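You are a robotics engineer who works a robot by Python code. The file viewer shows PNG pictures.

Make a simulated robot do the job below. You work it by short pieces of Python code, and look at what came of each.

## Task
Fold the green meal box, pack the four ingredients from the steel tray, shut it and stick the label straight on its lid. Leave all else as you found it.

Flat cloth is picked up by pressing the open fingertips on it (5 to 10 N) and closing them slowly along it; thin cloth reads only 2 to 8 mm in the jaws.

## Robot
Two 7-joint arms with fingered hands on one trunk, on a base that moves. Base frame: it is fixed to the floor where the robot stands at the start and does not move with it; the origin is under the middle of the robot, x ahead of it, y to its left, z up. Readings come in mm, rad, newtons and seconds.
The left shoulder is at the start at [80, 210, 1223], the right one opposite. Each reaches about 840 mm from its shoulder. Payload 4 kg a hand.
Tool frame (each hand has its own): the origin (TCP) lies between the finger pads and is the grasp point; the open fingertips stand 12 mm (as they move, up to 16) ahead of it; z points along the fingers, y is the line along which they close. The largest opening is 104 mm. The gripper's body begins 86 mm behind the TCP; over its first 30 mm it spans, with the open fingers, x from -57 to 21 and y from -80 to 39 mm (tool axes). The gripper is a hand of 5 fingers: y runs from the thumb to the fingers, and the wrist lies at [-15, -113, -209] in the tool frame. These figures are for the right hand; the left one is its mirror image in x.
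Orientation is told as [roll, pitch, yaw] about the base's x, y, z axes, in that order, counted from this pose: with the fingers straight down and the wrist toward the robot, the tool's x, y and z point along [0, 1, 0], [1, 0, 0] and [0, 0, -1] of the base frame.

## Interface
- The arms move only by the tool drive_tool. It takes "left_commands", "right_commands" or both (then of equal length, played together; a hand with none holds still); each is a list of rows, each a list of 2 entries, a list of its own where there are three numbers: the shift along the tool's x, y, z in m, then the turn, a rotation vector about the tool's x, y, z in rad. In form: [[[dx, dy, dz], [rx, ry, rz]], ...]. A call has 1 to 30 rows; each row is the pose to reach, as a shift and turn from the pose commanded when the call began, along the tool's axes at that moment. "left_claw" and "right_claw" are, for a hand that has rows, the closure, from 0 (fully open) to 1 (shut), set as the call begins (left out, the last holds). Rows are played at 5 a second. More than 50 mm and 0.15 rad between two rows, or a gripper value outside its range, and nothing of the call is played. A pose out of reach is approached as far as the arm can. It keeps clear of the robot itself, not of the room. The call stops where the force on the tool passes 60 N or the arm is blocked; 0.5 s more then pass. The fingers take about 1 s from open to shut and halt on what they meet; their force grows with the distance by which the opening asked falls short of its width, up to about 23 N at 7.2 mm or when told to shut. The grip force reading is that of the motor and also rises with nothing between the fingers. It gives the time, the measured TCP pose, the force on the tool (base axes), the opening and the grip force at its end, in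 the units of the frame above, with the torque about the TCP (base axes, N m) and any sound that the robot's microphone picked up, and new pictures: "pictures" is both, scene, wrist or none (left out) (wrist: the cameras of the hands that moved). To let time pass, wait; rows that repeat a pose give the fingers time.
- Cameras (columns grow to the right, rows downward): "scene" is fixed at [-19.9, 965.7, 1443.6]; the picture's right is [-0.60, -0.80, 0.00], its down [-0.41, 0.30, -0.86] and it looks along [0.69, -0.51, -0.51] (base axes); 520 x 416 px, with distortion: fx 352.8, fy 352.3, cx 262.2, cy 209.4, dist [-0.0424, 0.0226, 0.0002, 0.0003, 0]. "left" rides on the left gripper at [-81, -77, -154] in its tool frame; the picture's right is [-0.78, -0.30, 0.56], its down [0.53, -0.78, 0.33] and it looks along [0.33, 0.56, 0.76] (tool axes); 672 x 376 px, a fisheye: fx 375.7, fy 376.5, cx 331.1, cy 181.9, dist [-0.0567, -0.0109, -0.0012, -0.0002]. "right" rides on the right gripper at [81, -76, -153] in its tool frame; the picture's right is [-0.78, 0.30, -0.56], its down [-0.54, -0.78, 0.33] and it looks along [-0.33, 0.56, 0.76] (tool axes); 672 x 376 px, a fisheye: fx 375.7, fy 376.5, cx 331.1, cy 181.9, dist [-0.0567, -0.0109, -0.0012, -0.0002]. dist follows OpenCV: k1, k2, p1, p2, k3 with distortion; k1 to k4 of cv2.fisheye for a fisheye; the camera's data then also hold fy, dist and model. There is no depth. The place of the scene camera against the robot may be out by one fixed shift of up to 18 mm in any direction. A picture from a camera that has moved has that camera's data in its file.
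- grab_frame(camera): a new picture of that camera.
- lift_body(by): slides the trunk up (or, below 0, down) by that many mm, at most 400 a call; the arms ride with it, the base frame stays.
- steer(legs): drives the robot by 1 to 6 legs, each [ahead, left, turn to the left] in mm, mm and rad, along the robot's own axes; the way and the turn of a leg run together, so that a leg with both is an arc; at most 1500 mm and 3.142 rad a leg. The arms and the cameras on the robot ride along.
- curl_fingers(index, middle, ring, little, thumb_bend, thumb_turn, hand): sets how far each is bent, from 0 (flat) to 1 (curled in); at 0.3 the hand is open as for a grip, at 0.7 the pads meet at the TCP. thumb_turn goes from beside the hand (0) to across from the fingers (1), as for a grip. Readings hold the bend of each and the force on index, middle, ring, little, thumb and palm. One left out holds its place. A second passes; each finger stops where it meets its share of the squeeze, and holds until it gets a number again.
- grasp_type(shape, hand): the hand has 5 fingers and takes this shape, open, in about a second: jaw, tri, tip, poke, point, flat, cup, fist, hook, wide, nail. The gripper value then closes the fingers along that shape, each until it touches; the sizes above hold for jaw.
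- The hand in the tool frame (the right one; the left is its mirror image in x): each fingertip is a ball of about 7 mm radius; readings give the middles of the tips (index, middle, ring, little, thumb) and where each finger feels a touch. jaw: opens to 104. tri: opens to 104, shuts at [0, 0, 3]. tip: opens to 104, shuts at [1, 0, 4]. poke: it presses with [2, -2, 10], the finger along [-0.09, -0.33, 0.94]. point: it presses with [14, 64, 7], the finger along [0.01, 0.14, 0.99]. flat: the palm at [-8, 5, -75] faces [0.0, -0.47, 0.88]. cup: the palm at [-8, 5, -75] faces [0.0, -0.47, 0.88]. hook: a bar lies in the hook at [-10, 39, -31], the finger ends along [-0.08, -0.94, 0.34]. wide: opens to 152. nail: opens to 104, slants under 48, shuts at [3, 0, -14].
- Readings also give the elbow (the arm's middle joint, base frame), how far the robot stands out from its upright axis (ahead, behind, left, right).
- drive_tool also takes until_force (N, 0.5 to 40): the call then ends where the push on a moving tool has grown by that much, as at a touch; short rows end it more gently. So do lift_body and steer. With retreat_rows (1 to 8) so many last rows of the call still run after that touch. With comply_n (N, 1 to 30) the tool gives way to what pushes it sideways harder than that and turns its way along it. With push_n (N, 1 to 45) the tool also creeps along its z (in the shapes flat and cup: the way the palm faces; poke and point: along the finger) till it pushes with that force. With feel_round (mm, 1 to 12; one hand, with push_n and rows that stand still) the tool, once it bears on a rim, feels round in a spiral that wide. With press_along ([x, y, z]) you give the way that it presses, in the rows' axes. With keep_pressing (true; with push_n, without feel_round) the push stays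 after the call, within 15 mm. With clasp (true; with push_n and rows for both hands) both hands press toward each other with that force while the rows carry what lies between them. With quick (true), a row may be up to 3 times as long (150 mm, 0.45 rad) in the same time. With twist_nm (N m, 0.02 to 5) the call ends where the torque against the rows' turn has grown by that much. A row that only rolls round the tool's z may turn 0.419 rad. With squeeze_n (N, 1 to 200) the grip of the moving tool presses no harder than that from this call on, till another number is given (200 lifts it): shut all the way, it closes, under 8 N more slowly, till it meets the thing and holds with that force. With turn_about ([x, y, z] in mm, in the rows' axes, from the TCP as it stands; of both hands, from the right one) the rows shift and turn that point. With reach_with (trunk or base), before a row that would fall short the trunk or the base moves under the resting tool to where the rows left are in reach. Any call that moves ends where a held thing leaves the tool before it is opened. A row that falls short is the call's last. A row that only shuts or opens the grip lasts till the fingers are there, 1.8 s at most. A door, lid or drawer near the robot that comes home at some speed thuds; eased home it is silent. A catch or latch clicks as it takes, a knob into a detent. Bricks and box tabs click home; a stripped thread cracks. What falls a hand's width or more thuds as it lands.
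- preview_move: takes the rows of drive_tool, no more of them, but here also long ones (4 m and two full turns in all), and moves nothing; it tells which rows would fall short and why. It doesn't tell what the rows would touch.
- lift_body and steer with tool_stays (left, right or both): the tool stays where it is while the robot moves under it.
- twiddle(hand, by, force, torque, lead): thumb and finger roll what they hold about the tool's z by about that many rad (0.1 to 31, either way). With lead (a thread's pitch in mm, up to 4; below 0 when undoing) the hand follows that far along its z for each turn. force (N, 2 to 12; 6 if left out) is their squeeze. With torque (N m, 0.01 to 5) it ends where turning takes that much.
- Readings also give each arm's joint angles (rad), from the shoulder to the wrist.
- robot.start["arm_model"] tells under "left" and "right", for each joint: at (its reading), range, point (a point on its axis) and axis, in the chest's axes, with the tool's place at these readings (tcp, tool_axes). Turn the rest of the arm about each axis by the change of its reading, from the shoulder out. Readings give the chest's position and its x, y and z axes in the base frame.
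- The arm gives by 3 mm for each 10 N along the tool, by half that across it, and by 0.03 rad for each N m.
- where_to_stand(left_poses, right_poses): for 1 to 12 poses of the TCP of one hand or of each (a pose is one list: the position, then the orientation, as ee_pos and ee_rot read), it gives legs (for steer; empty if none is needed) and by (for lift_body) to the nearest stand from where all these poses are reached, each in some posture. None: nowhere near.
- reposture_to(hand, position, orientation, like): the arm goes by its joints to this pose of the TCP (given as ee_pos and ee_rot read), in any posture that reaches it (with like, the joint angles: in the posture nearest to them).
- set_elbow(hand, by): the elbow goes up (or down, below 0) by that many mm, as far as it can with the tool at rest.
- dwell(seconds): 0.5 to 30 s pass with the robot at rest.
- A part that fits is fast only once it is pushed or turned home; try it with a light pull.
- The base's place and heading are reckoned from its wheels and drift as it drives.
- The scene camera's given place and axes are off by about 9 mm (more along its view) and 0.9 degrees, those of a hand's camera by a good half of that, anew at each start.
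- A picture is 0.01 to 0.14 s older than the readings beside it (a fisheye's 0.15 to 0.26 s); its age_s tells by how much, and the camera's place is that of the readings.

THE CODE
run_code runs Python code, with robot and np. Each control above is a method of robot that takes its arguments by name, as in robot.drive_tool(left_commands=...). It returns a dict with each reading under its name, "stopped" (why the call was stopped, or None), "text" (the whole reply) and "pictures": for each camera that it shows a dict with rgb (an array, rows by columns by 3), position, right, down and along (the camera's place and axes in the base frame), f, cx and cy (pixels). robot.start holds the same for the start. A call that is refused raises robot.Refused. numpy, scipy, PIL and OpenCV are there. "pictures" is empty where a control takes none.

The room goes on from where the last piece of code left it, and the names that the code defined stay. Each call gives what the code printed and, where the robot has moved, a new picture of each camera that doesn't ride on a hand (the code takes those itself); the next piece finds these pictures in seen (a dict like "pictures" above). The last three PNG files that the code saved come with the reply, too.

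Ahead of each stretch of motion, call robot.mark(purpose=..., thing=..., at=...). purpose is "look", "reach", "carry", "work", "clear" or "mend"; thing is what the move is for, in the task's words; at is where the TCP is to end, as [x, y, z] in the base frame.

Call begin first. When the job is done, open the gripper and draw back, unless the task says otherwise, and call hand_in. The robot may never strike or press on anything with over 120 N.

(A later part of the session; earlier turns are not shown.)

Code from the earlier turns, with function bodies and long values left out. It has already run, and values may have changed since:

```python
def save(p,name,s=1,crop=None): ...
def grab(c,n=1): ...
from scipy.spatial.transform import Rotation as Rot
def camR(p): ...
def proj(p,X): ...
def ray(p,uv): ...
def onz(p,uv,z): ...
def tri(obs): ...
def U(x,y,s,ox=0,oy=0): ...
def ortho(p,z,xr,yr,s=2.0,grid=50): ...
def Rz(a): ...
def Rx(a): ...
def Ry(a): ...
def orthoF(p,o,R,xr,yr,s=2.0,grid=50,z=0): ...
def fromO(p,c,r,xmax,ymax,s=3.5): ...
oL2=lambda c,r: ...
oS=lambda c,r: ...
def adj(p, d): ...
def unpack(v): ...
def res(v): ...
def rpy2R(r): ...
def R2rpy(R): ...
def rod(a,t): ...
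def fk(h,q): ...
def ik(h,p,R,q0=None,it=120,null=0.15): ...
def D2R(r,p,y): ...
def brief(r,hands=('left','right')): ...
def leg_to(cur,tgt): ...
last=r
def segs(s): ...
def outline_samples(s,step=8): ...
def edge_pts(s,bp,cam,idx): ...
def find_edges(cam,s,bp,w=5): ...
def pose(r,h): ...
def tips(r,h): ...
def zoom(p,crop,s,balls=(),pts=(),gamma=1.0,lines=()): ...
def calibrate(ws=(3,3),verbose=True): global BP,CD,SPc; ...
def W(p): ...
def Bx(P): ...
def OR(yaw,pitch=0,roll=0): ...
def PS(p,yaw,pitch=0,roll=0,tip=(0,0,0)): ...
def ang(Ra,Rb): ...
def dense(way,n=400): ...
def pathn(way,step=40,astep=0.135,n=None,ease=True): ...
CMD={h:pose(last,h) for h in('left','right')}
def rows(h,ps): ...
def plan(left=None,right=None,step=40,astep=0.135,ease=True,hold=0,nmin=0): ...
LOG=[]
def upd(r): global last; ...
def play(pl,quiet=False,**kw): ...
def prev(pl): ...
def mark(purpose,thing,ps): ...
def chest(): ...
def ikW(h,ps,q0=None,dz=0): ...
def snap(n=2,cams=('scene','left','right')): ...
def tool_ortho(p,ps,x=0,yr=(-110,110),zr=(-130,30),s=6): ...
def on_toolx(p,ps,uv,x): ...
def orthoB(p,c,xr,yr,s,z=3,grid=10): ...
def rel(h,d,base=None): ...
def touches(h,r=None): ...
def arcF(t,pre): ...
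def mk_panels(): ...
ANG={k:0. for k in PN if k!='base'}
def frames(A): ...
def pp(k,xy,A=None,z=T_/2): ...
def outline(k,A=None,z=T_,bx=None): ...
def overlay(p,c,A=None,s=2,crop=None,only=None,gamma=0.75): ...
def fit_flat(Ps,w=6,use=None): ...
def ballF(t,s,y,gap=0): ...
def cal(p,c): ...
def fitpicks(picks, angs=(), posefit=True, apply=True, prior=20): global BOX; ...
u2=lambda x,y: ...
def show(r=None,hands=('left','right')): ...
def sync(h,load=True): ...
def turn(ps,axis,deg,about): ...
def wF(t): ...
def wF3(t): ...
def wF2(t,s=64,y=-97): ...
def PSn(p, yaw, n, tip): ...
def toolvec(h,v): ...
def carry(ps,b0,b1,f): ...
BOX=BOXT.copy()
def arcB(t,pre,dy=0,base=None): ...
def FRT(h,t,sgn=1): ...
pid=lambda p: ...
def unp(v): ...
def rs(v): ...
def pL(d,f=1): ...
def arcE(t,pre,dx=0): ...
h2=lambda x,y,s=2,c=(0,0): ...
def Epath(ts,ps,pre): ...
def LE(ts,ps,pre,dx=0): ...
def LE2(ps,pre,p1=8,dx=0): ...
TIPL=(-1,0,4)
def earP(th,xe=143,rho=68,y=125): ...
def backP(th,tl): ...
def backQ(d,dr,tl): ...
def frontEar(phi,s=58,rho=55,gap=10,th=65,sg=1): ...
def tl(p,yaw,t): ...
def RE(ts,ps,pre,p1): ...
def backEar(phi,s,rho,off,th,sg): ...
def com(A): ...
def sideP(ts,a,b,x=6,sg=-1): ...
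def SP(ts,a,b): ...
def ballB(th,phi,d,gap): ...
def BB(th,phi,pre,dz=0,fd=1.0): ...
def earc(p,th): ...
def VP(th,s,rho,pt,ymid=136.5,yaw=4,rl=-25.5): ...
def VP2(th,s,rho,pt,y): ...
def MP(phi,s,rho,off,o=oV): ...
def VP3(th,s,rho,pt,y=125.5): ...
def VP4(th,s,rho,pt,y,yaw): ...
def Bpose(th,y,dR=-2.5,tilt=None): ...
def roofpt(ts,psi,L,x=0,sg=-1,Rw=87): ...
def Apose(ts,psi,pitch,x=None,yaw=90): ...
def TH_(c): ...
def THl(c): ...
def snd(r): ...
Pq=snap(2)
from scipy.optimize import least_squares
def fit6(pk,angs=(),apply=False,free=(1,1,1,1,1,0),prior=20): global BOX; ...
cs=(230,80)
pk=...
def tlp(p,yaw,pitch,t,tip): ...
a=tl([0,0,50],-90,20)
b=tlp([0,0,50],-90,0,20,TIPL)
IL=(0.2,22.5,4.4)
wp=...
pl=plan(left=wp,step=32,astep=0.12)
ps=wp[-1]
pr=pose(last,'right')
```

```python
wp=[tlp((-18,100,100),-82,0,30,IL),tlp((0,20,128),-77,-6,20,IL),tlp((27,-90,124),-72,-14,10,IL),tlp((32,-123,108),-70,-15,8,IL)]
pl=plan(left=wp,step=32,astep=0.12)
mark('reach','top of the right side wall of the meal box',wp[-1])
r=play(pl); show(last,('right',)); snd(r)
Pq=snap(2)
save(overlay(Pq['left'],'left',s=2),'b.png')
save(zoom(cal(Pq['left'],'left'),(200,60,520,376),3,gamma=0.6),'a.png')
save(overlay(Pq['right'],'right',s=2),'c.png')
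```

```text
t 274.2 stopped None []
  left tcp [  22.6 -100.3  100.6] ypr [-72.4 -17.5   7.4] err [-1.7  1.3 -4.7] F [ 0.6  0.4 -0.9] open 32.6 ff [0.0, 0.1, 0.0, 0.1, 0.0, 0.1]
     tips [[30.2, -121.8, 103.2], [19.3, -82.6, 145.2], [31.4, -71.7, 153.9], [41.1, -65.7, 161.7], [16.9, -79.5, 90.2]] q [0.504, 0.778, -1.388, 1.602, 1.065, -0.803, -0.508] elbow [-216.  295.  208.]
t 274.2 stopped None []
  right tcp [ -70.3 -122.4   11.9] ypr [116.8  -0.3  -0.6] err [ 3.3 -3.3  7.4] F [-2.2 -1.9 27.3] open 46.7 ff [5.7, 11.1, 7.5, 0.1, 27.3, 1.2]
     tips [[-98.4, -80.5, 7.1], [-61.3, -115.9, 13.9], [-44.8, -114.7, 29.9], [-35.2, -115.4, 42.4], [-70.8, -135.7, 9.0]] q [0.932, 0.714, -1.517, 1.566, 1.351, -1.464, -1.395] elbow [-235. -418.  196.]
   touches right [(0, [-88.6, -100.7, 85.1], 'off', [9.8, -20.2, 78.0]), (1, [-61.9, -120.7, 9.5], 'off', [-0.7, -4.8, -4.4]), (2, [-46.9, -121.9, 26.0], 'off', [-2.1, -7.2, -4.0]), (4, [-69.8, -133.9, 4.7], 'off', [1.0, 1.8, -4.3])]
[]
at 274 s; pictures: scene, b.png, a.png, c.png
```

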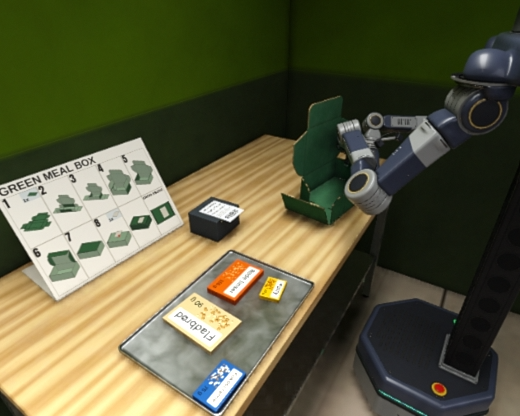

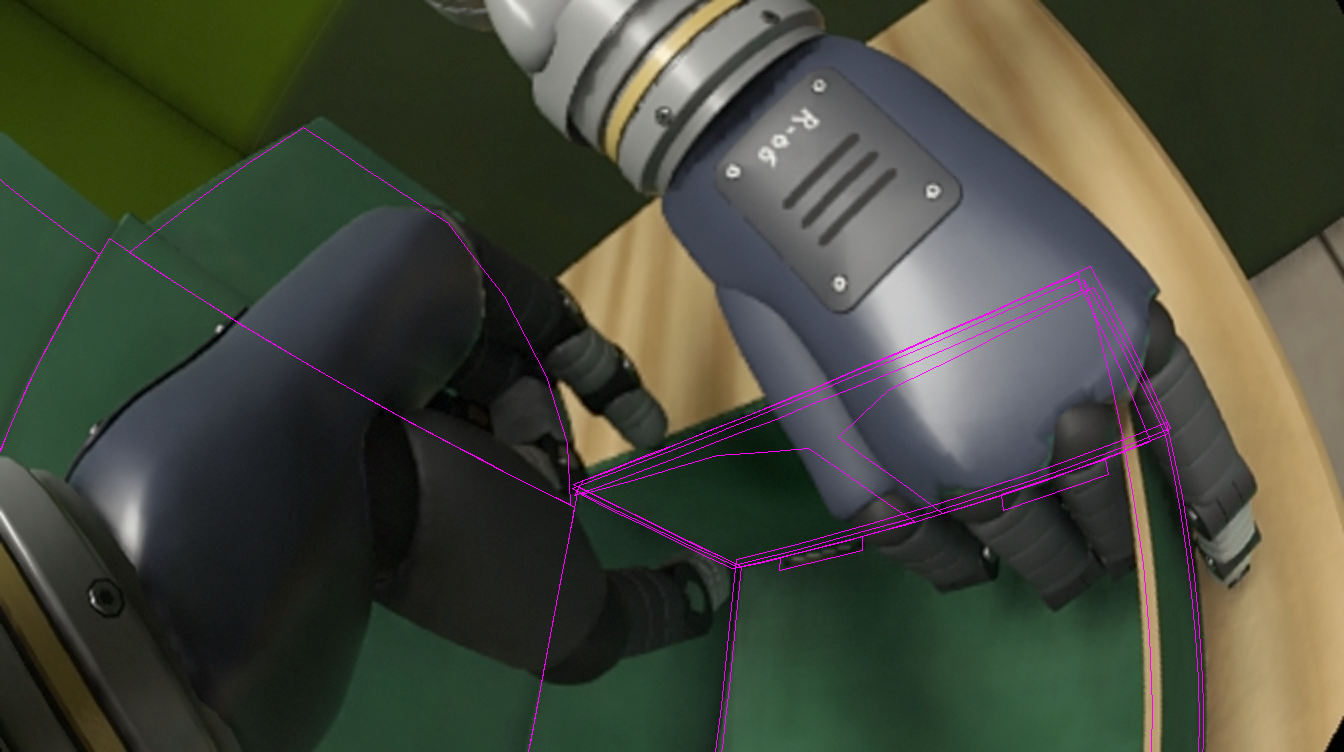

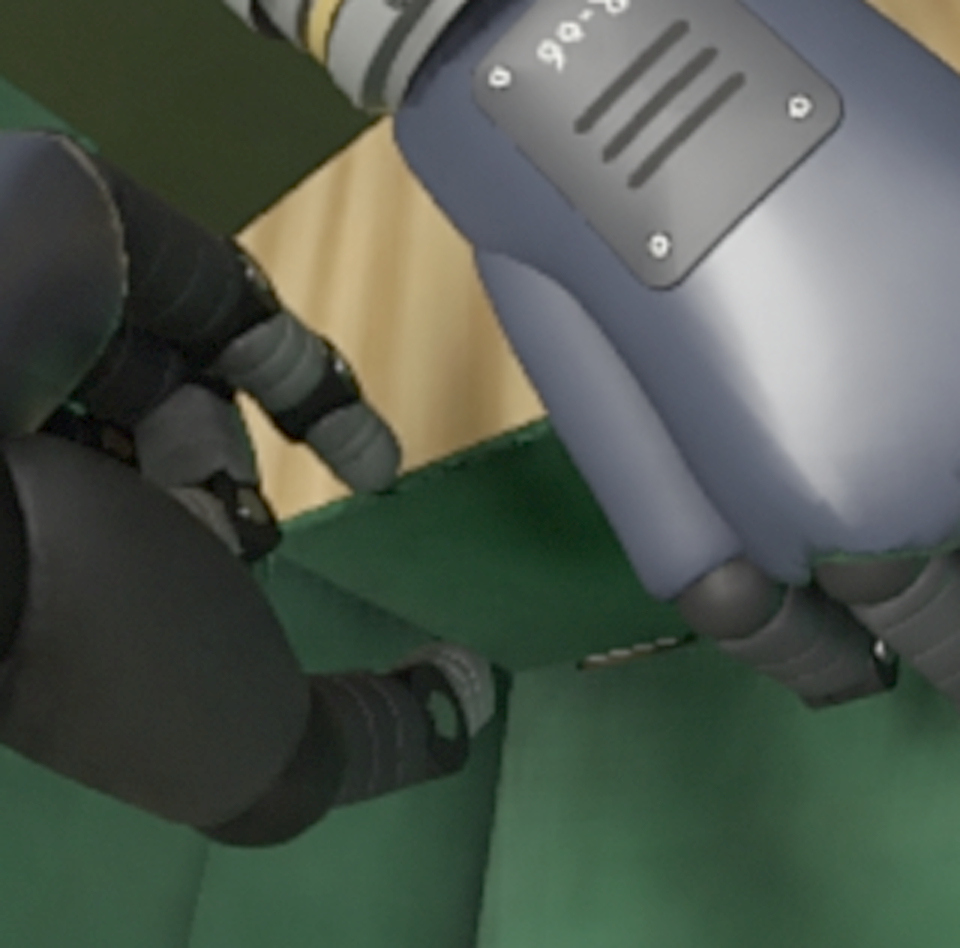

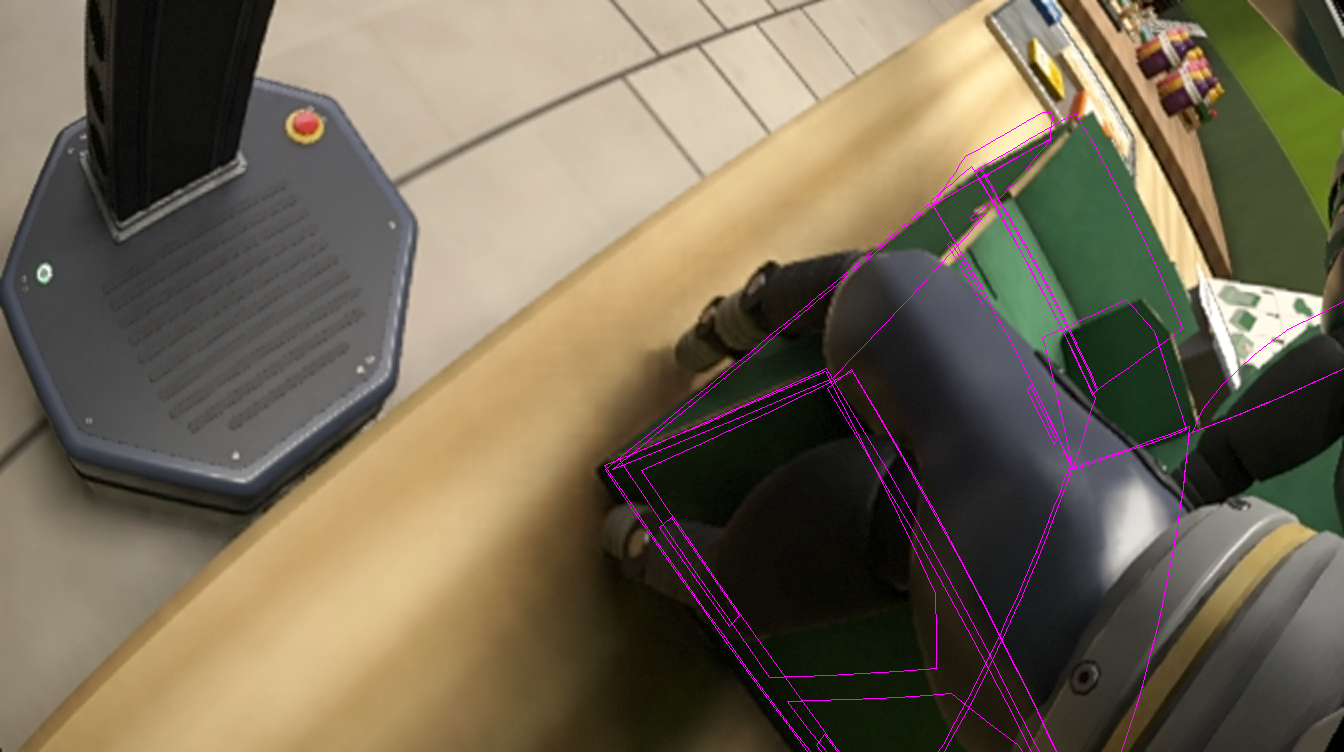

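```python
pc=cal(Pq['left'],'left')
for uv in [(590,468),(690,430),(765,398)]:
    print([Bx(onz(pc,h2(*uv),BOX[2]+z)).round(1) for z in (86,89,92)])
print('bottom of inner wall',[Bx(onz(pc,h2(*uv),BOX[2]+3)).round(1) for uv in [(738,565),(790,556),(860,538)]])
print('index in image',proj(pc,tips(last,'left')[0]), 'seen about',h2(642,422))
```

```text
[array([  77.8, -129.3,   86. ]), array([  73.4, -126.7,   89. ]), array([  68.9, -124.1,   92. ])]
[array([  31.7, -128.4,   86. ]), array([  28.4, -125.8,   89. ]), array([  25.1, -123.1,   92. ])]
[array([   4. , -128.7,   86. ]), array([   1.4, -126. ,   89. ]), array([  -1.3, -123.4,   92. ])]
bottom of inner wall [array([  85.6, -125.1,    3. ]), array([  59.5, -123.5,    3. ]), array([  28.1, -123.5,    3. ])]
index in image [322.91 210.76] seen about [320.75 210.75]
at 274 s; pictures: none, as the robot has not moved
```

```python
p1=rel('left',[0,-3,-3]); p2=rel('left',[0,-3,-26])
pl=plan(left=[p1,p2],step=2.2,ease=False); print(len(pl['left']))
mark('work','top of the right side wall of the meal box',p2)
r=play(pl,until_force=38); show(last,('right',)); snd(r); print(r['left_fingertips'],r['left_bend'])
Pq=snap(2)
save(zoom(cal(Pq['left'],'left'),(200,60,520,376),3,gamma=0.6),'a.png')
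save(overlay(Pq['right'],'right',s=2),'c.png')
```

```text
13
t 277.3 stopped None []
  left tcp [  24.5 -108.2   85.4] ypr [-72.4 -18.8   7.8] err [ 0.2 -3.6  6.1] F [-1.3 -3.  16.3] open 32.1 ff [14.6, 0.1, 0.0, 0.0, 0.1, 0.0]
     tips [[33.6, -133.8, 89.8], [20.6, -89.5, 129.6], [32.6, -78.4, 138.2], [42.2, -72.3, 146.0], [18.9, -87.6, 74.5]] q [0.501, 0.747, -1.412, 1.56, 1.075, -0.735, -0.557] elbow [-222.  291.  200.]
   touches left [(0, [34.2, -131.5, 86.9], 'off', [0.6, 2.3, -2.8])]
t 277.3 stopped None []
  right tcp [ -70.3 -122.3   11.9] ypr [116.8  -0.1  -0.6] err [ 3.3 -3.2  7.4] F [ 2.1  0.2 25.3] open 46.7 ff [5.2, 10.9, 8.5, 0.0, 27.5, 1.2]
     tips [[-98.3, -80.4, 6.9], [-61.3, -115.8, 13.9], [-44.8, -114.6, 30.0], [-35.2, -115.2, 42.4], [-70.8, -135.6, 9.0]] q [0.925, 0.716, -1.515, 1.56, 1.351, -1.463, -1.393] elbow [-232. -415.  194.]
   touches right [(0, [-87.7, -99.6, 84.8], 'off', [10.6, -19.2, 77.9]), (1, [-62.5, -120.3, 10.4], 'off', [-1.3, -4.5, -3.5]), (2, [-47.4, -122.0, 24.9], 'off', [-2.6, -7.5, -5.1]), (4, [-71.0, -134.5, 5.8], 'off', [-0.2, 1.1, -3.2])]
[]
[[0.3, 27.1, 4.7], [8.4, -3.7, -47.2], [24.5, -7.5, -55.5], [36.5, -7.8, -62.3], [0.4, -23.7, 3.5]] [0.53, 0.93, 0.95, 0.96, 0.57, 1.0]
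at 277 s; pictures: scene, a.png, c.png
```

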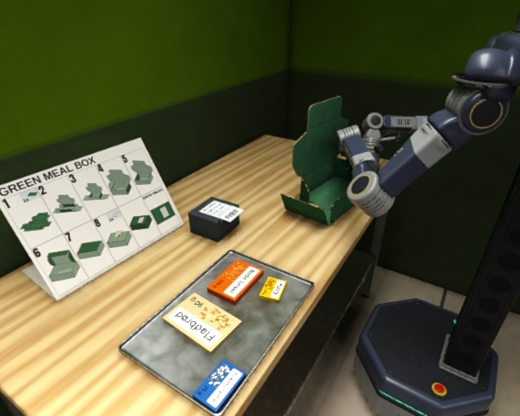

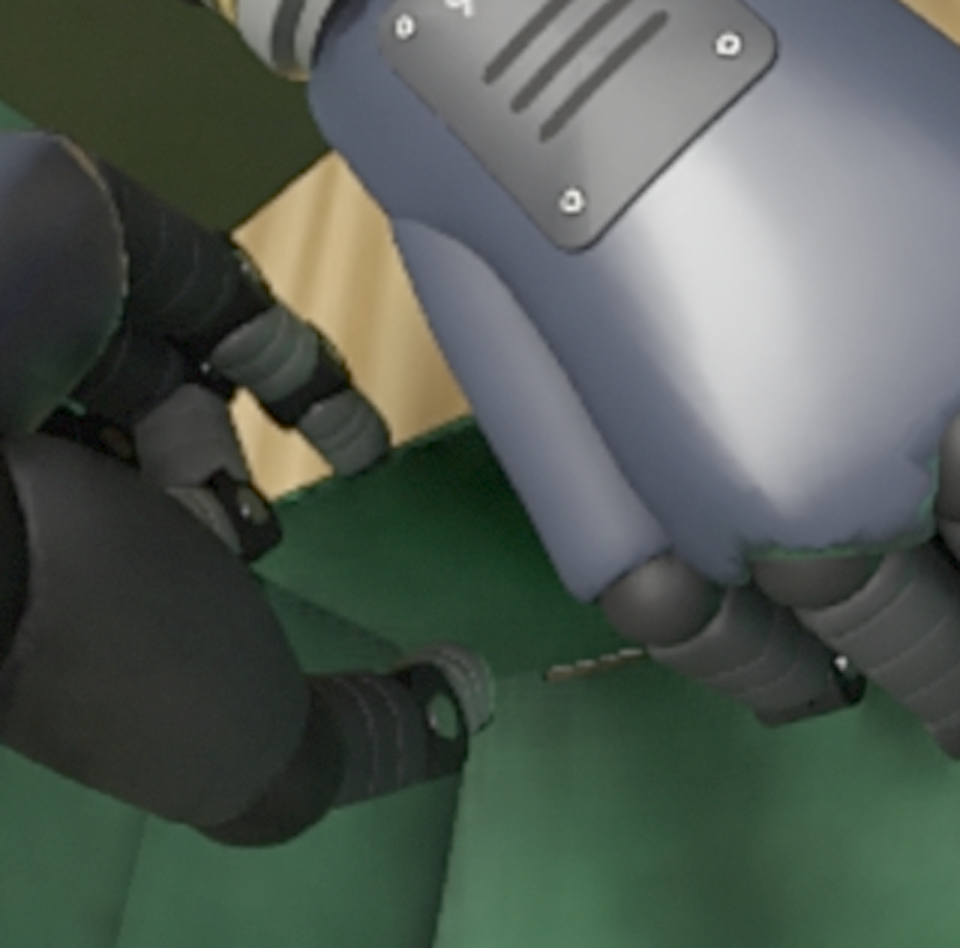

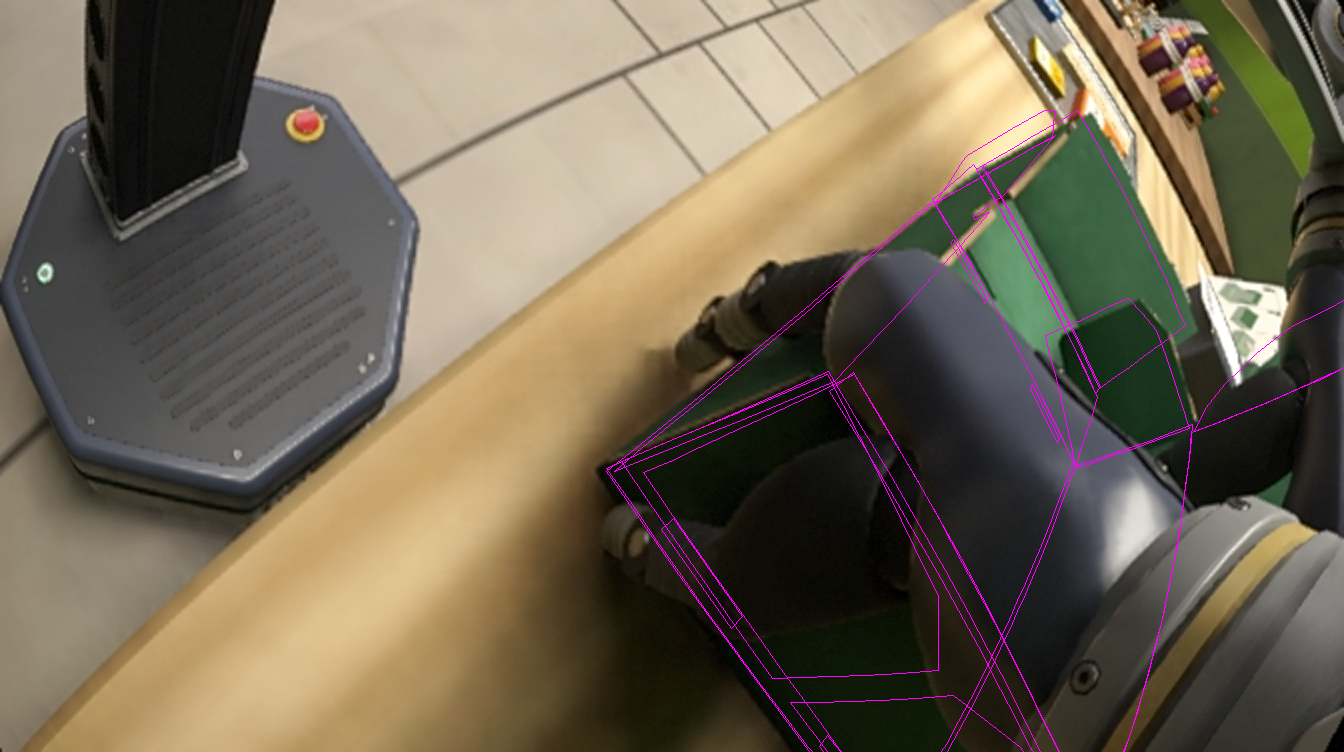

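```python
keys=set(l.split(':')[0] for l in last['text'].split('\n'))
for i,rr in enumerate(LOG[-25:]):
    t=rr['text'] if isinstance(rr,dict) and 'text' in rr else str(rr)
    ex=[l for l in t.split('\n') if l.split(':')[0] not in keys and 'mean' not in l and 'touch' not in l]
    print(i,t.split('\n')[0][:60],ex)
print(list(last.keys()))
pc=cal(Pq['left'],'left')
save(zoom(pc,(350,190,450,310),9,gamma=0.55),'a.png')
```

```text
0 time_s: 236.0 ["right joints allow a turn about the tool's z of: [1.047, -1.92]"]
1 time_s: 239.5 ["right joints allow a turn about the tool's z of: [3.84, -2.793]", 'stopped in row 13 (right hand): the held thing left the tool; the commanded pose is now the measured one']
2 time_s: 241.5 ["right joints allow a turn about the tool's z of: [3.84, -2.793]"]
3 time_s: 243.3 ["right joints allow a turn about the tool's z of: [3.665, -2.618]"]
4 time_s: 244.5 []
5 time_s: 245.8 []
6 time_s: 248.3 ["right joints allow a turn about the tool's z of: [4.189, -2.094]"]
7 time_s: 249.4 []
8 time_s: 250.6 []
9 time_s: 251.9 []
10 time_s: 253.9 ["right joints allow a turn about the tool's z of: [4.189, -2.443]"]
11 time_s: 255.2 []
12 time_s: 257.3 ["right joints allow a turn about the tool's z of: [4.189, -2.443]"]
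13 time_s: 258.2 []
14 time_s: 259.1 []
15 time_s: 260.0 ["right joints allow a turn about the tool's z of: [4.189, -2.443]"]
16 time_s: 261.1 []
17 time_s: 263.4 ["right joints allow a turn about the tool's z of: [4.189, -2.443]"]
18 time_s: 264.5 []
19 time_s: 266.0 ["right joints allow a turn about the tool's z of: [4.189, -2.443]"]
20 time_s: 268.1 ["right joints allow a turn about the tool's z of: [4.189, -2.443]"]
21 time_s: 268.6 []
22 time_s: 270.9 []
23 time_s: 274.2 []
24 time_s: 277.3 []
['stopped', 'text', 'time_s', 'left_ee_pos', 'left_ee_rot', 'left_force', 'left_wrist_torque', 'left_opening', 'left_grasp_force', 'left_shape', 'left_bend', 'left_finger forces', 'left_fingertips', 'left_joint angles', 'left_elbow', 'right_ee_pos', 'right_ee_rot', 'right_force', 'right_wrist_torque', 'right_opening', 'right_grasp_force', 'right_shape', 'right_bend', 'right_finger forces', 'right_fingertips', 'right_joint angles', 'right_elbow', 'trunk travel left (down, up)', 'robot x, y, heading', 'stands out', 'chest position', 'chest axes', 'pictures', "left joints allow a turn about the tool's z of", "right joints allow a turn about the tool's z of", 'left_touch', 'stopped in row 6 (left hand)', 'left_still pressing with', 'right_touch', 'left_mean force', 'right_mean force', 'stopped in row 1 (right hand)', 'right_still pressing with', 'stopped in row 4 (left hand)', 'stopped in row 4 (right hand)', 'stopped in row 5 (right hand)', 'stopped in row 7 (right hand)', 'stopped in row 13 (right hand)']
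at 277 s; pictures: a.png
```

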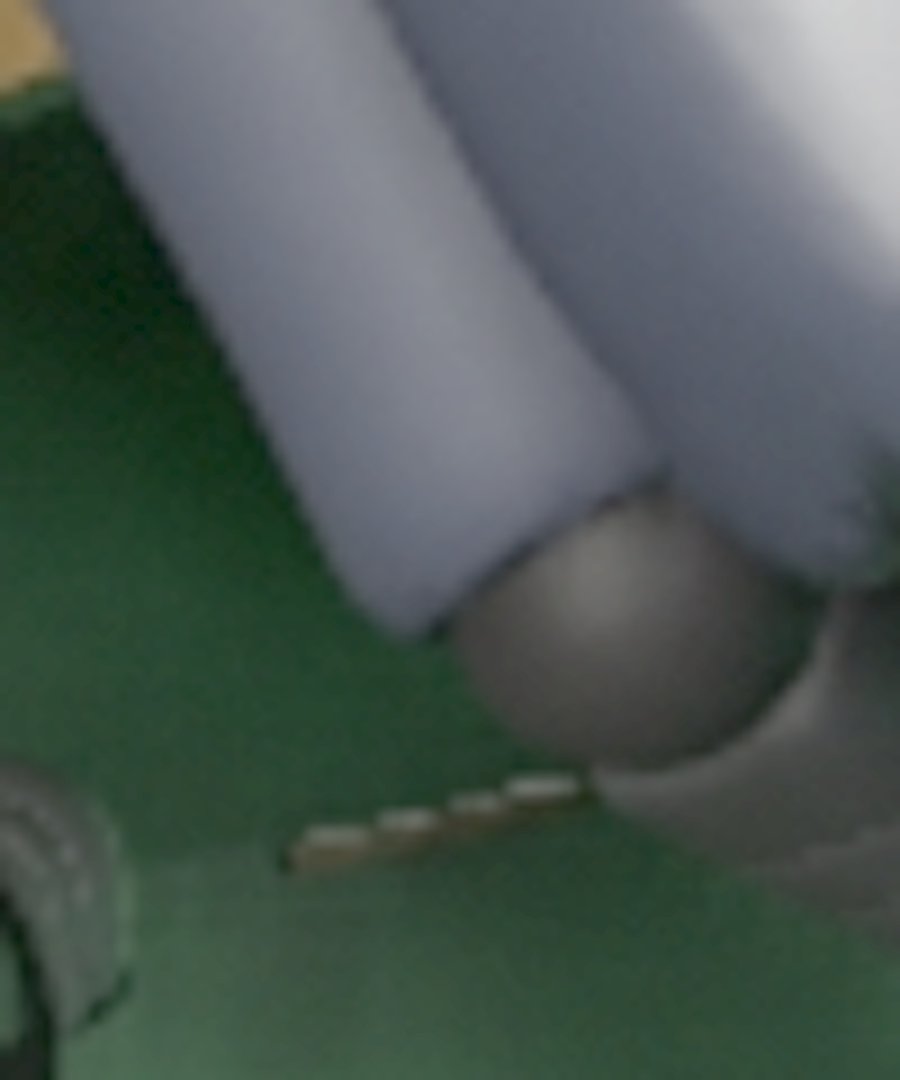

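```python
wp=[tlp((32,-125,101),-70,-12,8,IL),tlp((33,-120.5,103),-70,-3,8,IL)]
pl=plan(left=wp,step=6,astep=0.06); print(len(pl['left']))
mark('work','top of the right side wall of the meal box',wp[-1])
r=play(pl); snd(r)
Pq=snap(2); pc=cal(Pq['left'],'left')
save(overlay(Pq['left'],'left',s=3,crop=(200,60,520,376),gamma=0.6),'a.png')
```

```text
7
t 279.1 stopped None []
  left tcp [  26.3 -100.5  100.3] ypr [-70.5  -5.5   7.2] err [ 1.7 -1.3 -4.8] F [ 0.2 -0.4  0.2] open 33.2 ff [0.0, 0.0, 0.0, 0.0, 0.1, 0.0]
     tips [[34.3, -121.8, 99.4], [25.9, -91.9, 147.6], [38.4, -82.4, 157.4], [48.5, -77.7, 165.6], [19.4, -78.3, 94.6]] q [0.347, 0.911, -1.351, 1.562, 0.962, -0.988, -0.278] elbow [-179.  278.  236.]
[]
at 279 s; pictures: scene, a.png
```

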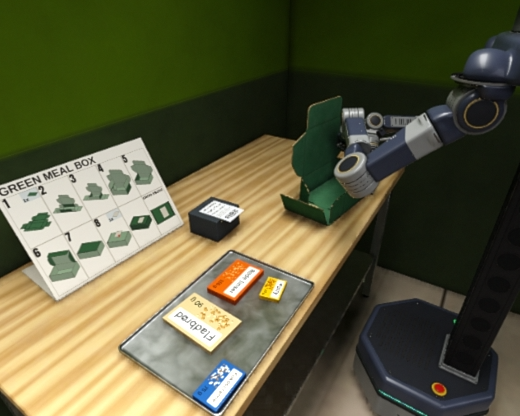

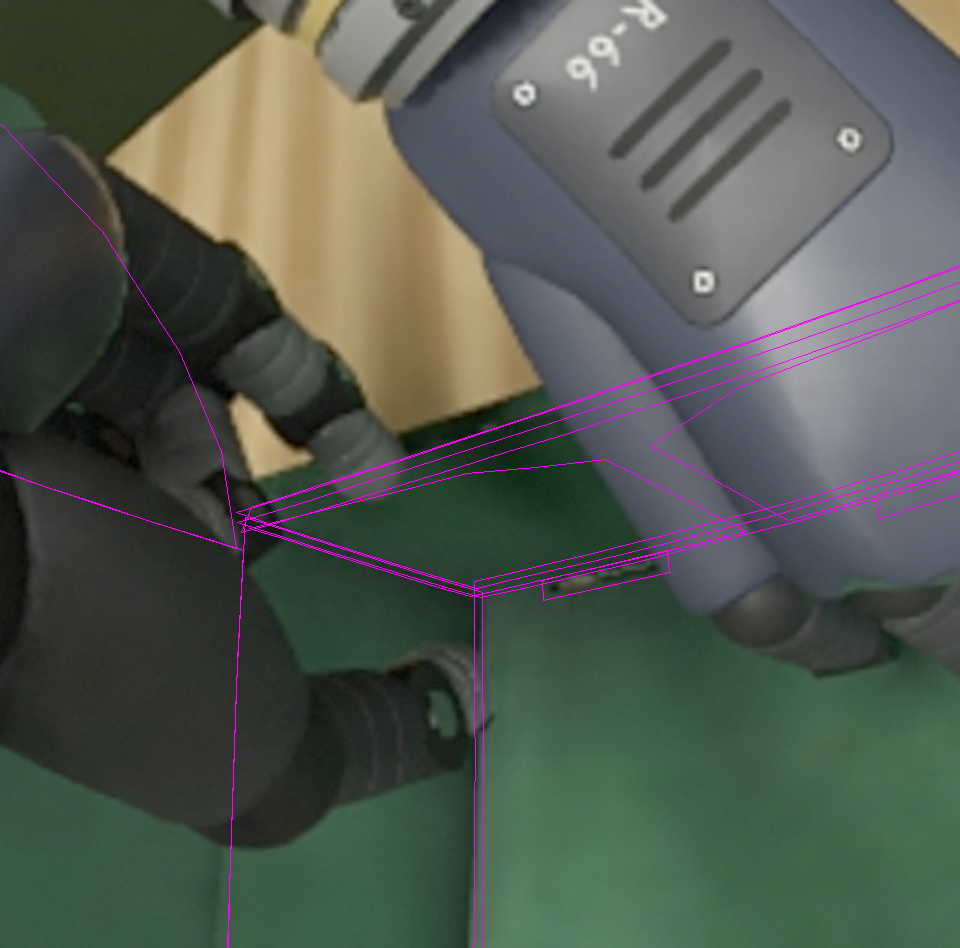

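```python
p2=rel('left',[0,-0.5,-27])
pl=plan(left=[p2],step=2.2,ease=False); print(len(pl['left']))
mark('work','top of the right side wall of the meal box',p2)
r=play(pl,until_force=38); show(last,('right',)); snd(r); print(r['left_fingertips'],r['left_bend'])
print([l for l in r['text'].split('\n') if l.split(':')[0] not in keys and 'mean' not in l and 'touch' not in l])
Pq=snap(2)
save(zoom(cal(Pq['left'],'left'),(200,60,520,376),3,gamma=0.6),'a.png')
```

```text
13
t 281.9 stopped None []
  left tcp [  24.9 -100.6   80.5] ypr [-70.5  -6.6   7.3] err [ 0.2 -0.8  2.4] F [-0.7  5.6 11. ] open 32.7 ff [12.5, 0.0, 0.0, 0.1, 0.0, 0.0]
     tips [[32.8, -121.9, 79.1], [24.0, -91.1, 127.6], [36.4, -81.5, 137.4], [46.4, -76.7, 145.6], [18.0, -78.5, 74.4]] q [0.365, 0.874, -1.389, 1.532, 0.949, -0.922, -0.309] elbow [-180.  279.  226.]
   touches left [(0, [32.7, -131.8, 89.6], 'off', [-0.1, -10.0, 10.5])]
t 281.9 stopped None []
  right tcp [ -69.6 -123.8   12.2] ypr [116.4  -1.1  -0.3] err [ 3.9 -4.7  7.7] F [ 2.5 -5.2 26.8] open 45.3 ff [7.8, 21.9, 5.2, 0.1, 29.9, 1.3]
     tips [[-97.5, -81.7, 8.2], [-60.5, -117.4, 14.2], [-44.1, -117.0, 30.2], [-34.1, -117.4, 42.4], [-70.3, -137.1, 9.1]] q [0.935, 0.714, -1.51, 1.553, 1.365, -1.466, -1.401] elbow [-235. -416.  195.]
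   touches right [(0, [-87.2, -102.6, 86.1], 'off', [10.2, -20.9, 78.0]), (1, [-61.7, -122.6, 8.6], 'off', [-1.2, -5.2, -5.6]), (2, [-45.9, -124.4, 24.9], 'off', [-1.9, -7.4, -5.2]), (4, [-70.3, -134.3, 6.7], 'off', [-0.0, 2.8, -2.4])]
[]
[[-0.2, 22.4, 4.0], [8.4, -3.7, -47.2], [24.5, -7.5, -55.5], [36.5, -7.8, -62.3], [0.4, -23.7, 3.5]] [0.58, 0.93, 0.95, 0.96, 0.57, 1.0]
[]
at 282 s; pictures: scene, a.png
```

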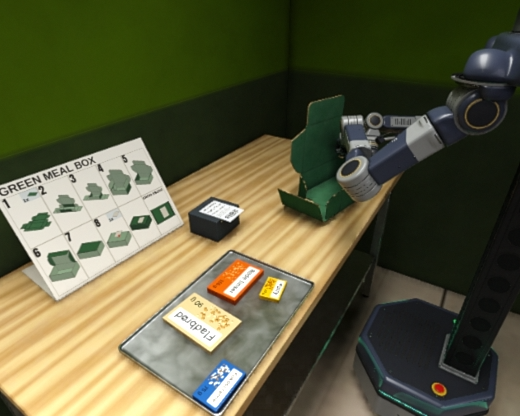

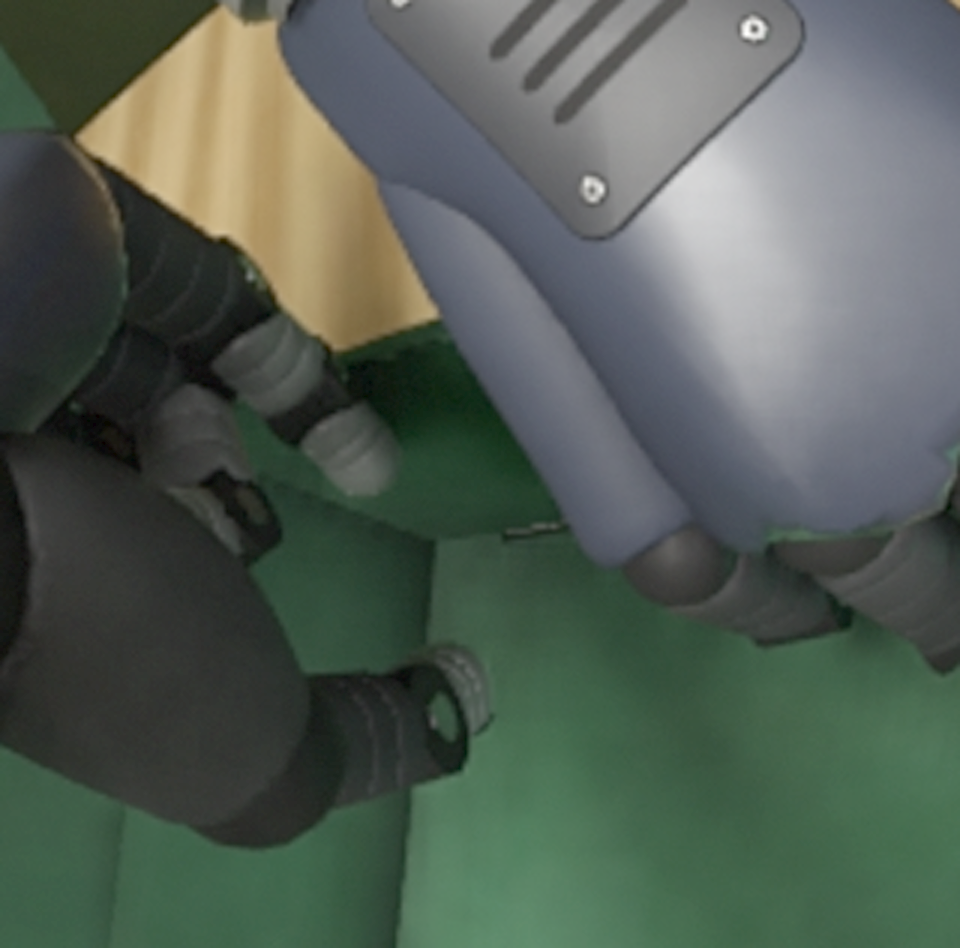

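```python
PG=(-0.5,-1,4)
wp=[tlp((33,-118,96),-72,-3,8,IL),tlp((30,-124,108),-78,0,9,PG)]
pl=plan(left=wp,step=7,astep=0.06); print(len(pl['left']))
ps=wp[-1]
for t in [(58,30,-85),(58,41,-60),(58,-55,-129),(-24,41,-60),(-24,-68,-129)]: print(t,Bx(ps[0]+ps[1]@np.array(t)).round(0))
mark('mend','top of the right side wall of the meal box',wp[-1])
r=play(pl,left_claw=1.0,squeeze_n=200); snd(r); print(r['left_fingertips']); show(last,('right',))
Pq=snap(2); pc=cal(Pq['left'],'left')
save(overlay(Pq['left'],'left',s=2,gamma=0.6),'a.png')
save(overlay(Pq['right'],'right',s=2),'c.png')
save(overlay(Pq['scene'],'scene',s=4,crop=(230,80,450,270)),'b.png')
```

```text
9
(58, 30, -85) [  79. -142.  206.]
(58, 41, -60) [  85. -153.  182.]
(58, -55, -129) [ 55. -59. 247.]
(-24, 41, -60) [   6. -170.  169.]
(-24, -68, -129) [-27. -63. 234.]
t 284.9 stopped None []
  left tcp [  29.7 -124.6  107.9] ypr [-78.1  -1.8   8.1] err [-0.3  0.3 -4.2] F [-0.3  0.4  0.4] open 0.0 ff [0.1, 0.0, 0.1, 0.0, 0.1, 0.0]
     tips [[28.4, -127.1, 104.9], [29.0, -117.9, 165.3], [43.5, -113.6, 175.6], [52.9, -111.0, 182.4], [32.0, -118.5, 106.2]] q [0.208, 1.012, -1.323, 1.443, 1.086, -1.028, -0.389] elbow [-145.  252.  261.]
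[]
[[-2.2, 2.1, 2.8], [8.8, -4.9, -56.9], [25.1, -5.8, -65.0], [35.7, -6.2, -70.4], [3.2, -5.6, 2.0]]
t 284.9 stopped None []
  right tcp [ -69.7 -123.5   12.1] ypr [116.3  -0.7   0. ] err [ 3.9 -4.4  7.6] F [ 1.9 -2.4 26.7] open 45.4 ff [7.8, 20.7, 5.9, 0.1, 28.8, 1.2]
     tips [[-97.4, -81.3, 7.8], [-60.5, -117.1, 14.0], [-44.0, -116.6, 29.9], [-34.1, -116.9, 42.2], [-70.3, -136.8, 9.1]] q [0.929, 0.716, -1.511, 1.56, 1.358, -1.466, -1.388] elbow [-235. -416.  197.]
   touches right [(0, [-86.2, -101.5, 85.6], 'off', [11.2, -20.1, 77.8]), (1, [-62.4, -122.3, 8.4], 'off', [-1.9, -5.2, -5.7]), (2, [-45.7, -123.0, 24.5], 'off', [-1.6, -6.4, -5.5]), (4, [-70.8, -133.8, 6.4], 'off', [-0.5, 3.0, -2.8])]
at 285 s; pictures: scene, a.png, c.png, b.png
```

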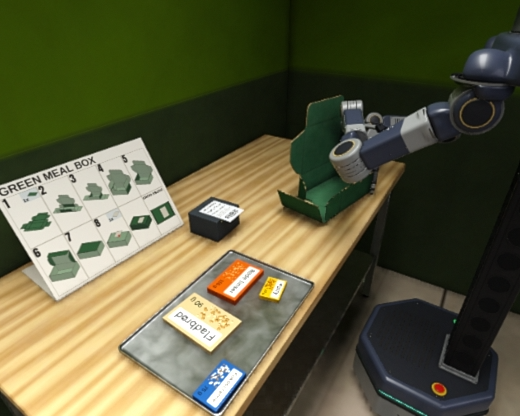

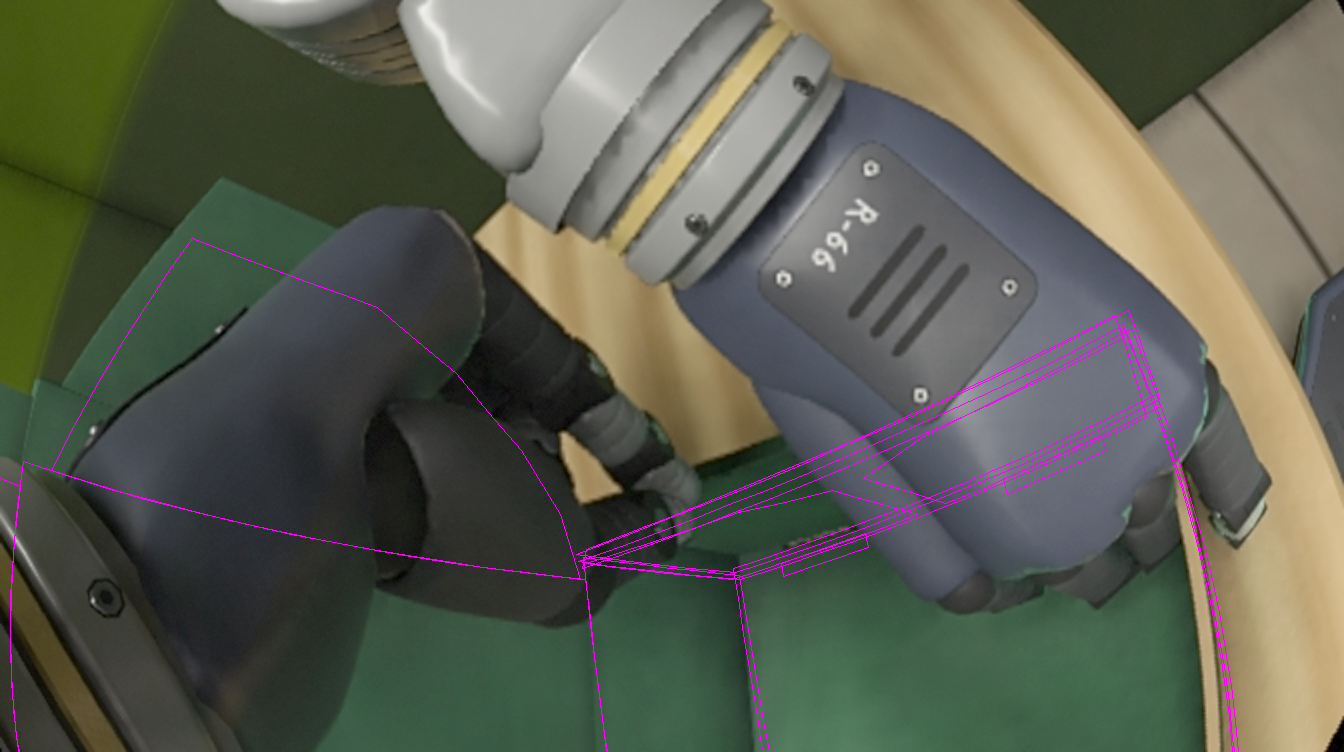

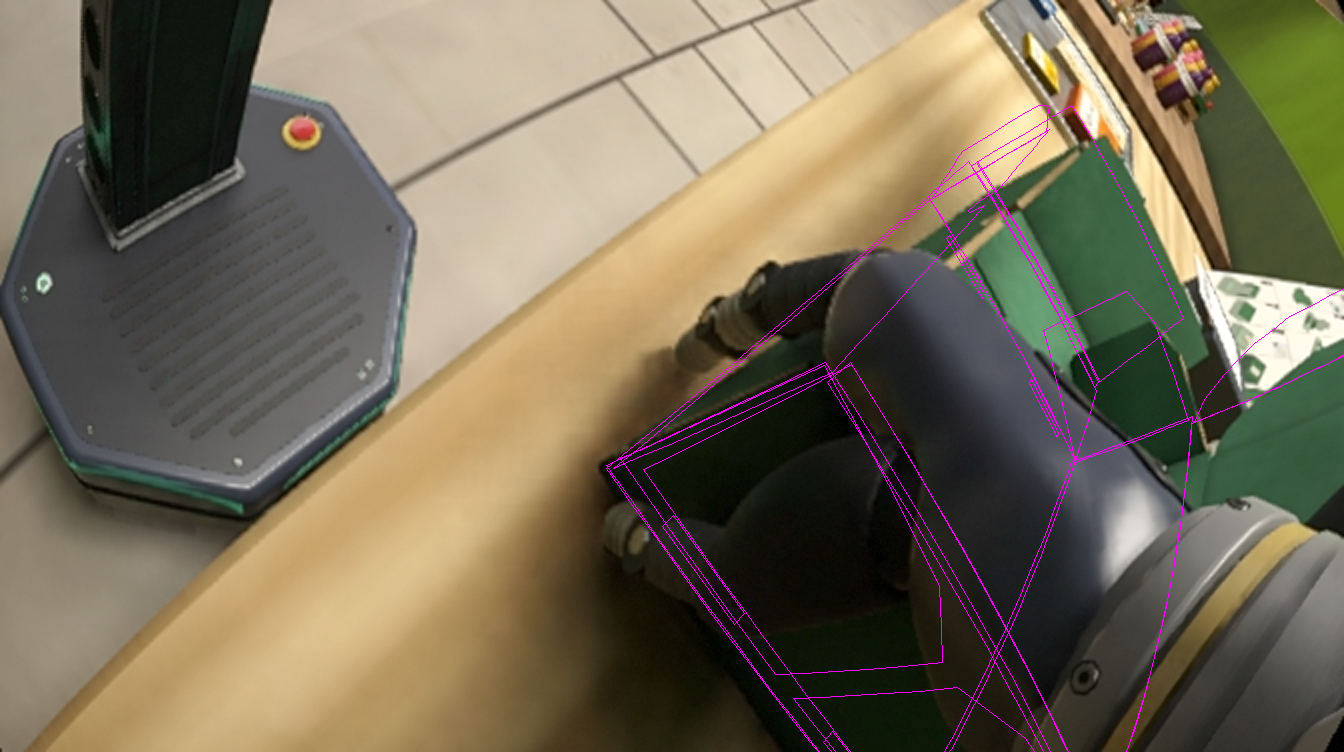

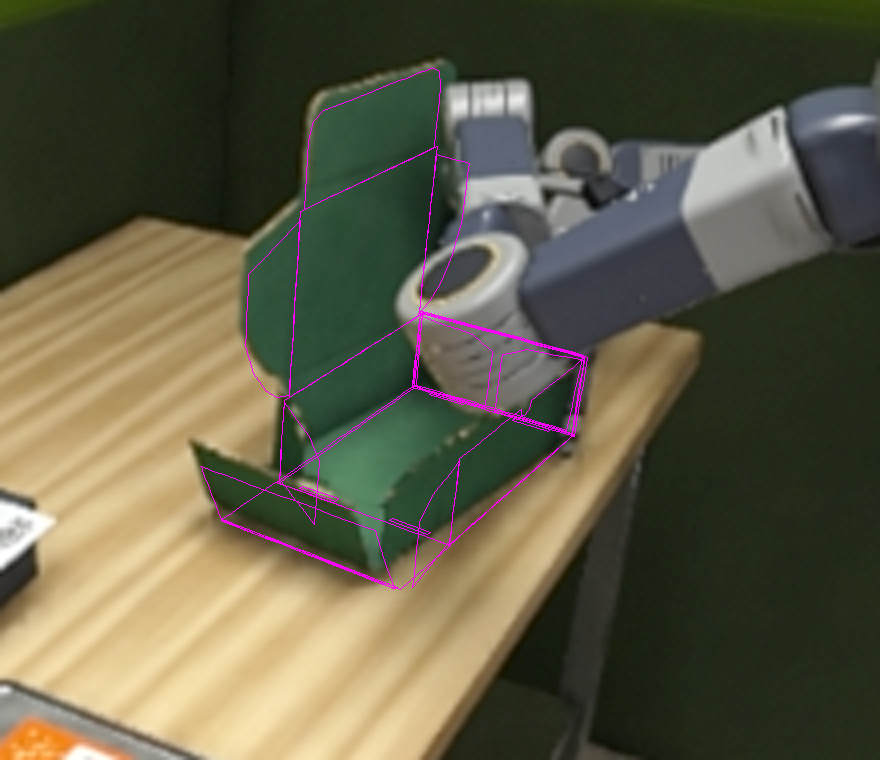

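```python
ANG.update(front=90,back=90)
pk=[('right',Pq['right'],'base',(-87.5,-128),0,h2(598,468)),('right',Pq['right'],'back',(170,125),1.5,h2(1206,452)),('right',Pq['right'],'front',(-169.4,-125),0,h2(812,372)),
    ('left',Pq['left'],'base',(87,-121),3,h2(738,556)),('left',Pq['left'],'lid',(340,-117.5),3,h2(36,380)),('left',Pq['left'],'dustR',(307,-190.2),3,h2(223,179)),
    ('scene',Pq['scene'],'inL',(81,298),1.5,h2(190,440,4,cs)),('scene',Pq['scene'],'sideL',(-87.5,211.5),0,h2(376,574,4,cs))]
v=fit6(pk,angs=('front','back','lid','inL'),apply=True)
for uv in [(700,462),(778,437)]:
    print([Bx(onz(pc,h2(*uv),BOX[2]+z)).round(1) for z in (85,87,89)])
show()
```

```text
dx,dy,yaw,roll,pitch,dz [ 6.36 -6.91 -3.45  1.53  0.25  0.  ] {'front': 91.3, 'back': 90.2, 'lid': 1.3, 'inL': 39.3} res [2.1 1.2 2.4 2.2 2.1 0.7 0.3 1.3]
[array([  34.5, -130. ,   85. ]), array([  33. , -129.1,   87. ]), array([  31.4, -128.3,   89. ])]
[array([   8.2, -128.8,   85. ]), array([   7., -128.,   87.]), array([   5.8, -127.2,   89. ])]
t 284.9 stopped None []
  left tcp [  30.4 -116.1  107.9] ypr [-74.7  -1.8   8.1] err [-0.4  0.3 -4.2] F [-0.3  0.4  0.4] open 0.0 ff [0.1, 0.0, 0.1, 0.0, 0.1, 0.0]
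     tips [[29.3, -118.7, 104.9], [29.3, -109.4, 165.3], [43.4, -104.2, 175.6], [52.7, -101.1, 182.4], [32.3, -109.8, 106.2]] q [0.208, 1.012, -1.323, 1.443, 1.086, -1.028, -0.389] elbow [-166.  250.  261.]
  right tcp [ -68.9 -120.9   12.1] ypr [119.8  -0.7   0. ] err [ 4.2 -4.1  7.6] F [ 2.  -2.3 26.7] open 45.4 ff [7.8, 20.7, 5.9, 0.1, 28.8, 1.2]
     tips [[-99.1, -80.5, 7.8], [-60.2, -114.0, 14.0], [-43.7, -112.5, 29.9], [-33.8, -112.2, 42.2], [-68.7, -134.3, 9.1]] q [0.929, 0.716, -1.511, 1.56, 1.358, -1.466, -1.388] elbow [-217. -423.  197.]
   touches right [(0, [-86.7, -100.0, 85.6], 'off', [12.4, -19.4, 77.8]), (1, [-61.7, -119.3, 8.4], 'off', [-1.6, -5.3, -5.7]), (2, [-44.9, -119.0, 24.5], 'off', [-1.2, -6.5, -5.5]), (4, [-69.4, -131.3, 6.4], 'off', [-0.7, 3.0, -2.8])]
at 285 s; pictures: none, as the robot has not moved
```

```python
sync('left',False)
wp=[tlp((34,-123,112),-79,-10,9,PG),tlp((36,-126,95),-81,-18,10,PG),tlp((36,-126,72),-82,-20,10,PG)]
pl=plan(left=wp,step=6,astep=0.06); print(len(pl['left'])); prev(pl)
pl['left']=[pl['left'][0]]*2+pl['left']
mark('reach','right side wall of the meal box',wp[-1])
r=play(pl,left_claw=0.65,until_force=6); snd(r); print(r['left_fingertips']); show(last,('right',))
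Pq=snap(2); pc=cal(Pq['left'],'left')
save(overlay(Pq['left'],'left',s=2,gamma=0.6),'a.png')
save(overlay(Pq['scene'],'scene',s=4,crop=(230,80,450,270)),'b.png')
```

```text
12
12 rows: every row is in reach
t 288.3 stopped None []
  left tcp [  36.6 -125.2   75.4] ypr [-85.8 -20.9  10.8] err [ 0.8  0.3 -0.7] F [ 0.  -0.3 -0.8] open 36.5 ff [0.0, 0.0, 0.0, 0.1, 0.0, 0.0]
     tips [[38.7, -149.4, 80.6], [34.6, -104.4, 118.8], [48.1, -96.4, 128.1], [57.7, -92.3, 135.8], [35.0, -101.7, 63.5]] q [0.33, 0.777, -1.253, 1.318, 1.471, -0.826, -1.119] elbow [-223.  256.  208.]
[]
[[-0.4, 24.5, 3.8], [8.6, -4.0, -47.2], [24.5, -7.2, -55.6], [35.7, -7.7, -62.0], [-0.3, -26.3, 2.7]]
t 288.3 stopped None []
  right tcp [ -68.8 -120.9   12.1] ypr [119.8  -0.6  -0.1] err [ 4.3 -4.2  7.6] F [ 1.6 -1.9 25.8] open 45.4 ff [8.0, 17.5, 6.2, 0.1, 29.3, 1.4]
     tips [[-99.0, -80.6, 7.6], [-60.1, -114.0, 14.0], [-43.7, -112.5, 30.0], [-33.7, -112.2, 42.3], [-68.6, -134.3, 9.2]] q [0.929, 0.716, -1.511, 1.56, 1.358, -1.466, -1.388] elbow [-217. -423.  197.]
   touches right [(0, [-86.7, -99.8, 85.2], 'off', [12.3, -19.2, 77.6]), (1, [-82.9, -87.0, 80.9], 'off', [-22.8, 27.0, 66.9]), (2, [-45.4, -118.2, 24.9], 'off', [-1.7, -5.6, -5.1]), (4, [-69.3, -131.8, 4.0], 'off', [-0.7, 2.4, -5.2])]
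at 288 s; pictures: scene, a.png, b.png
```

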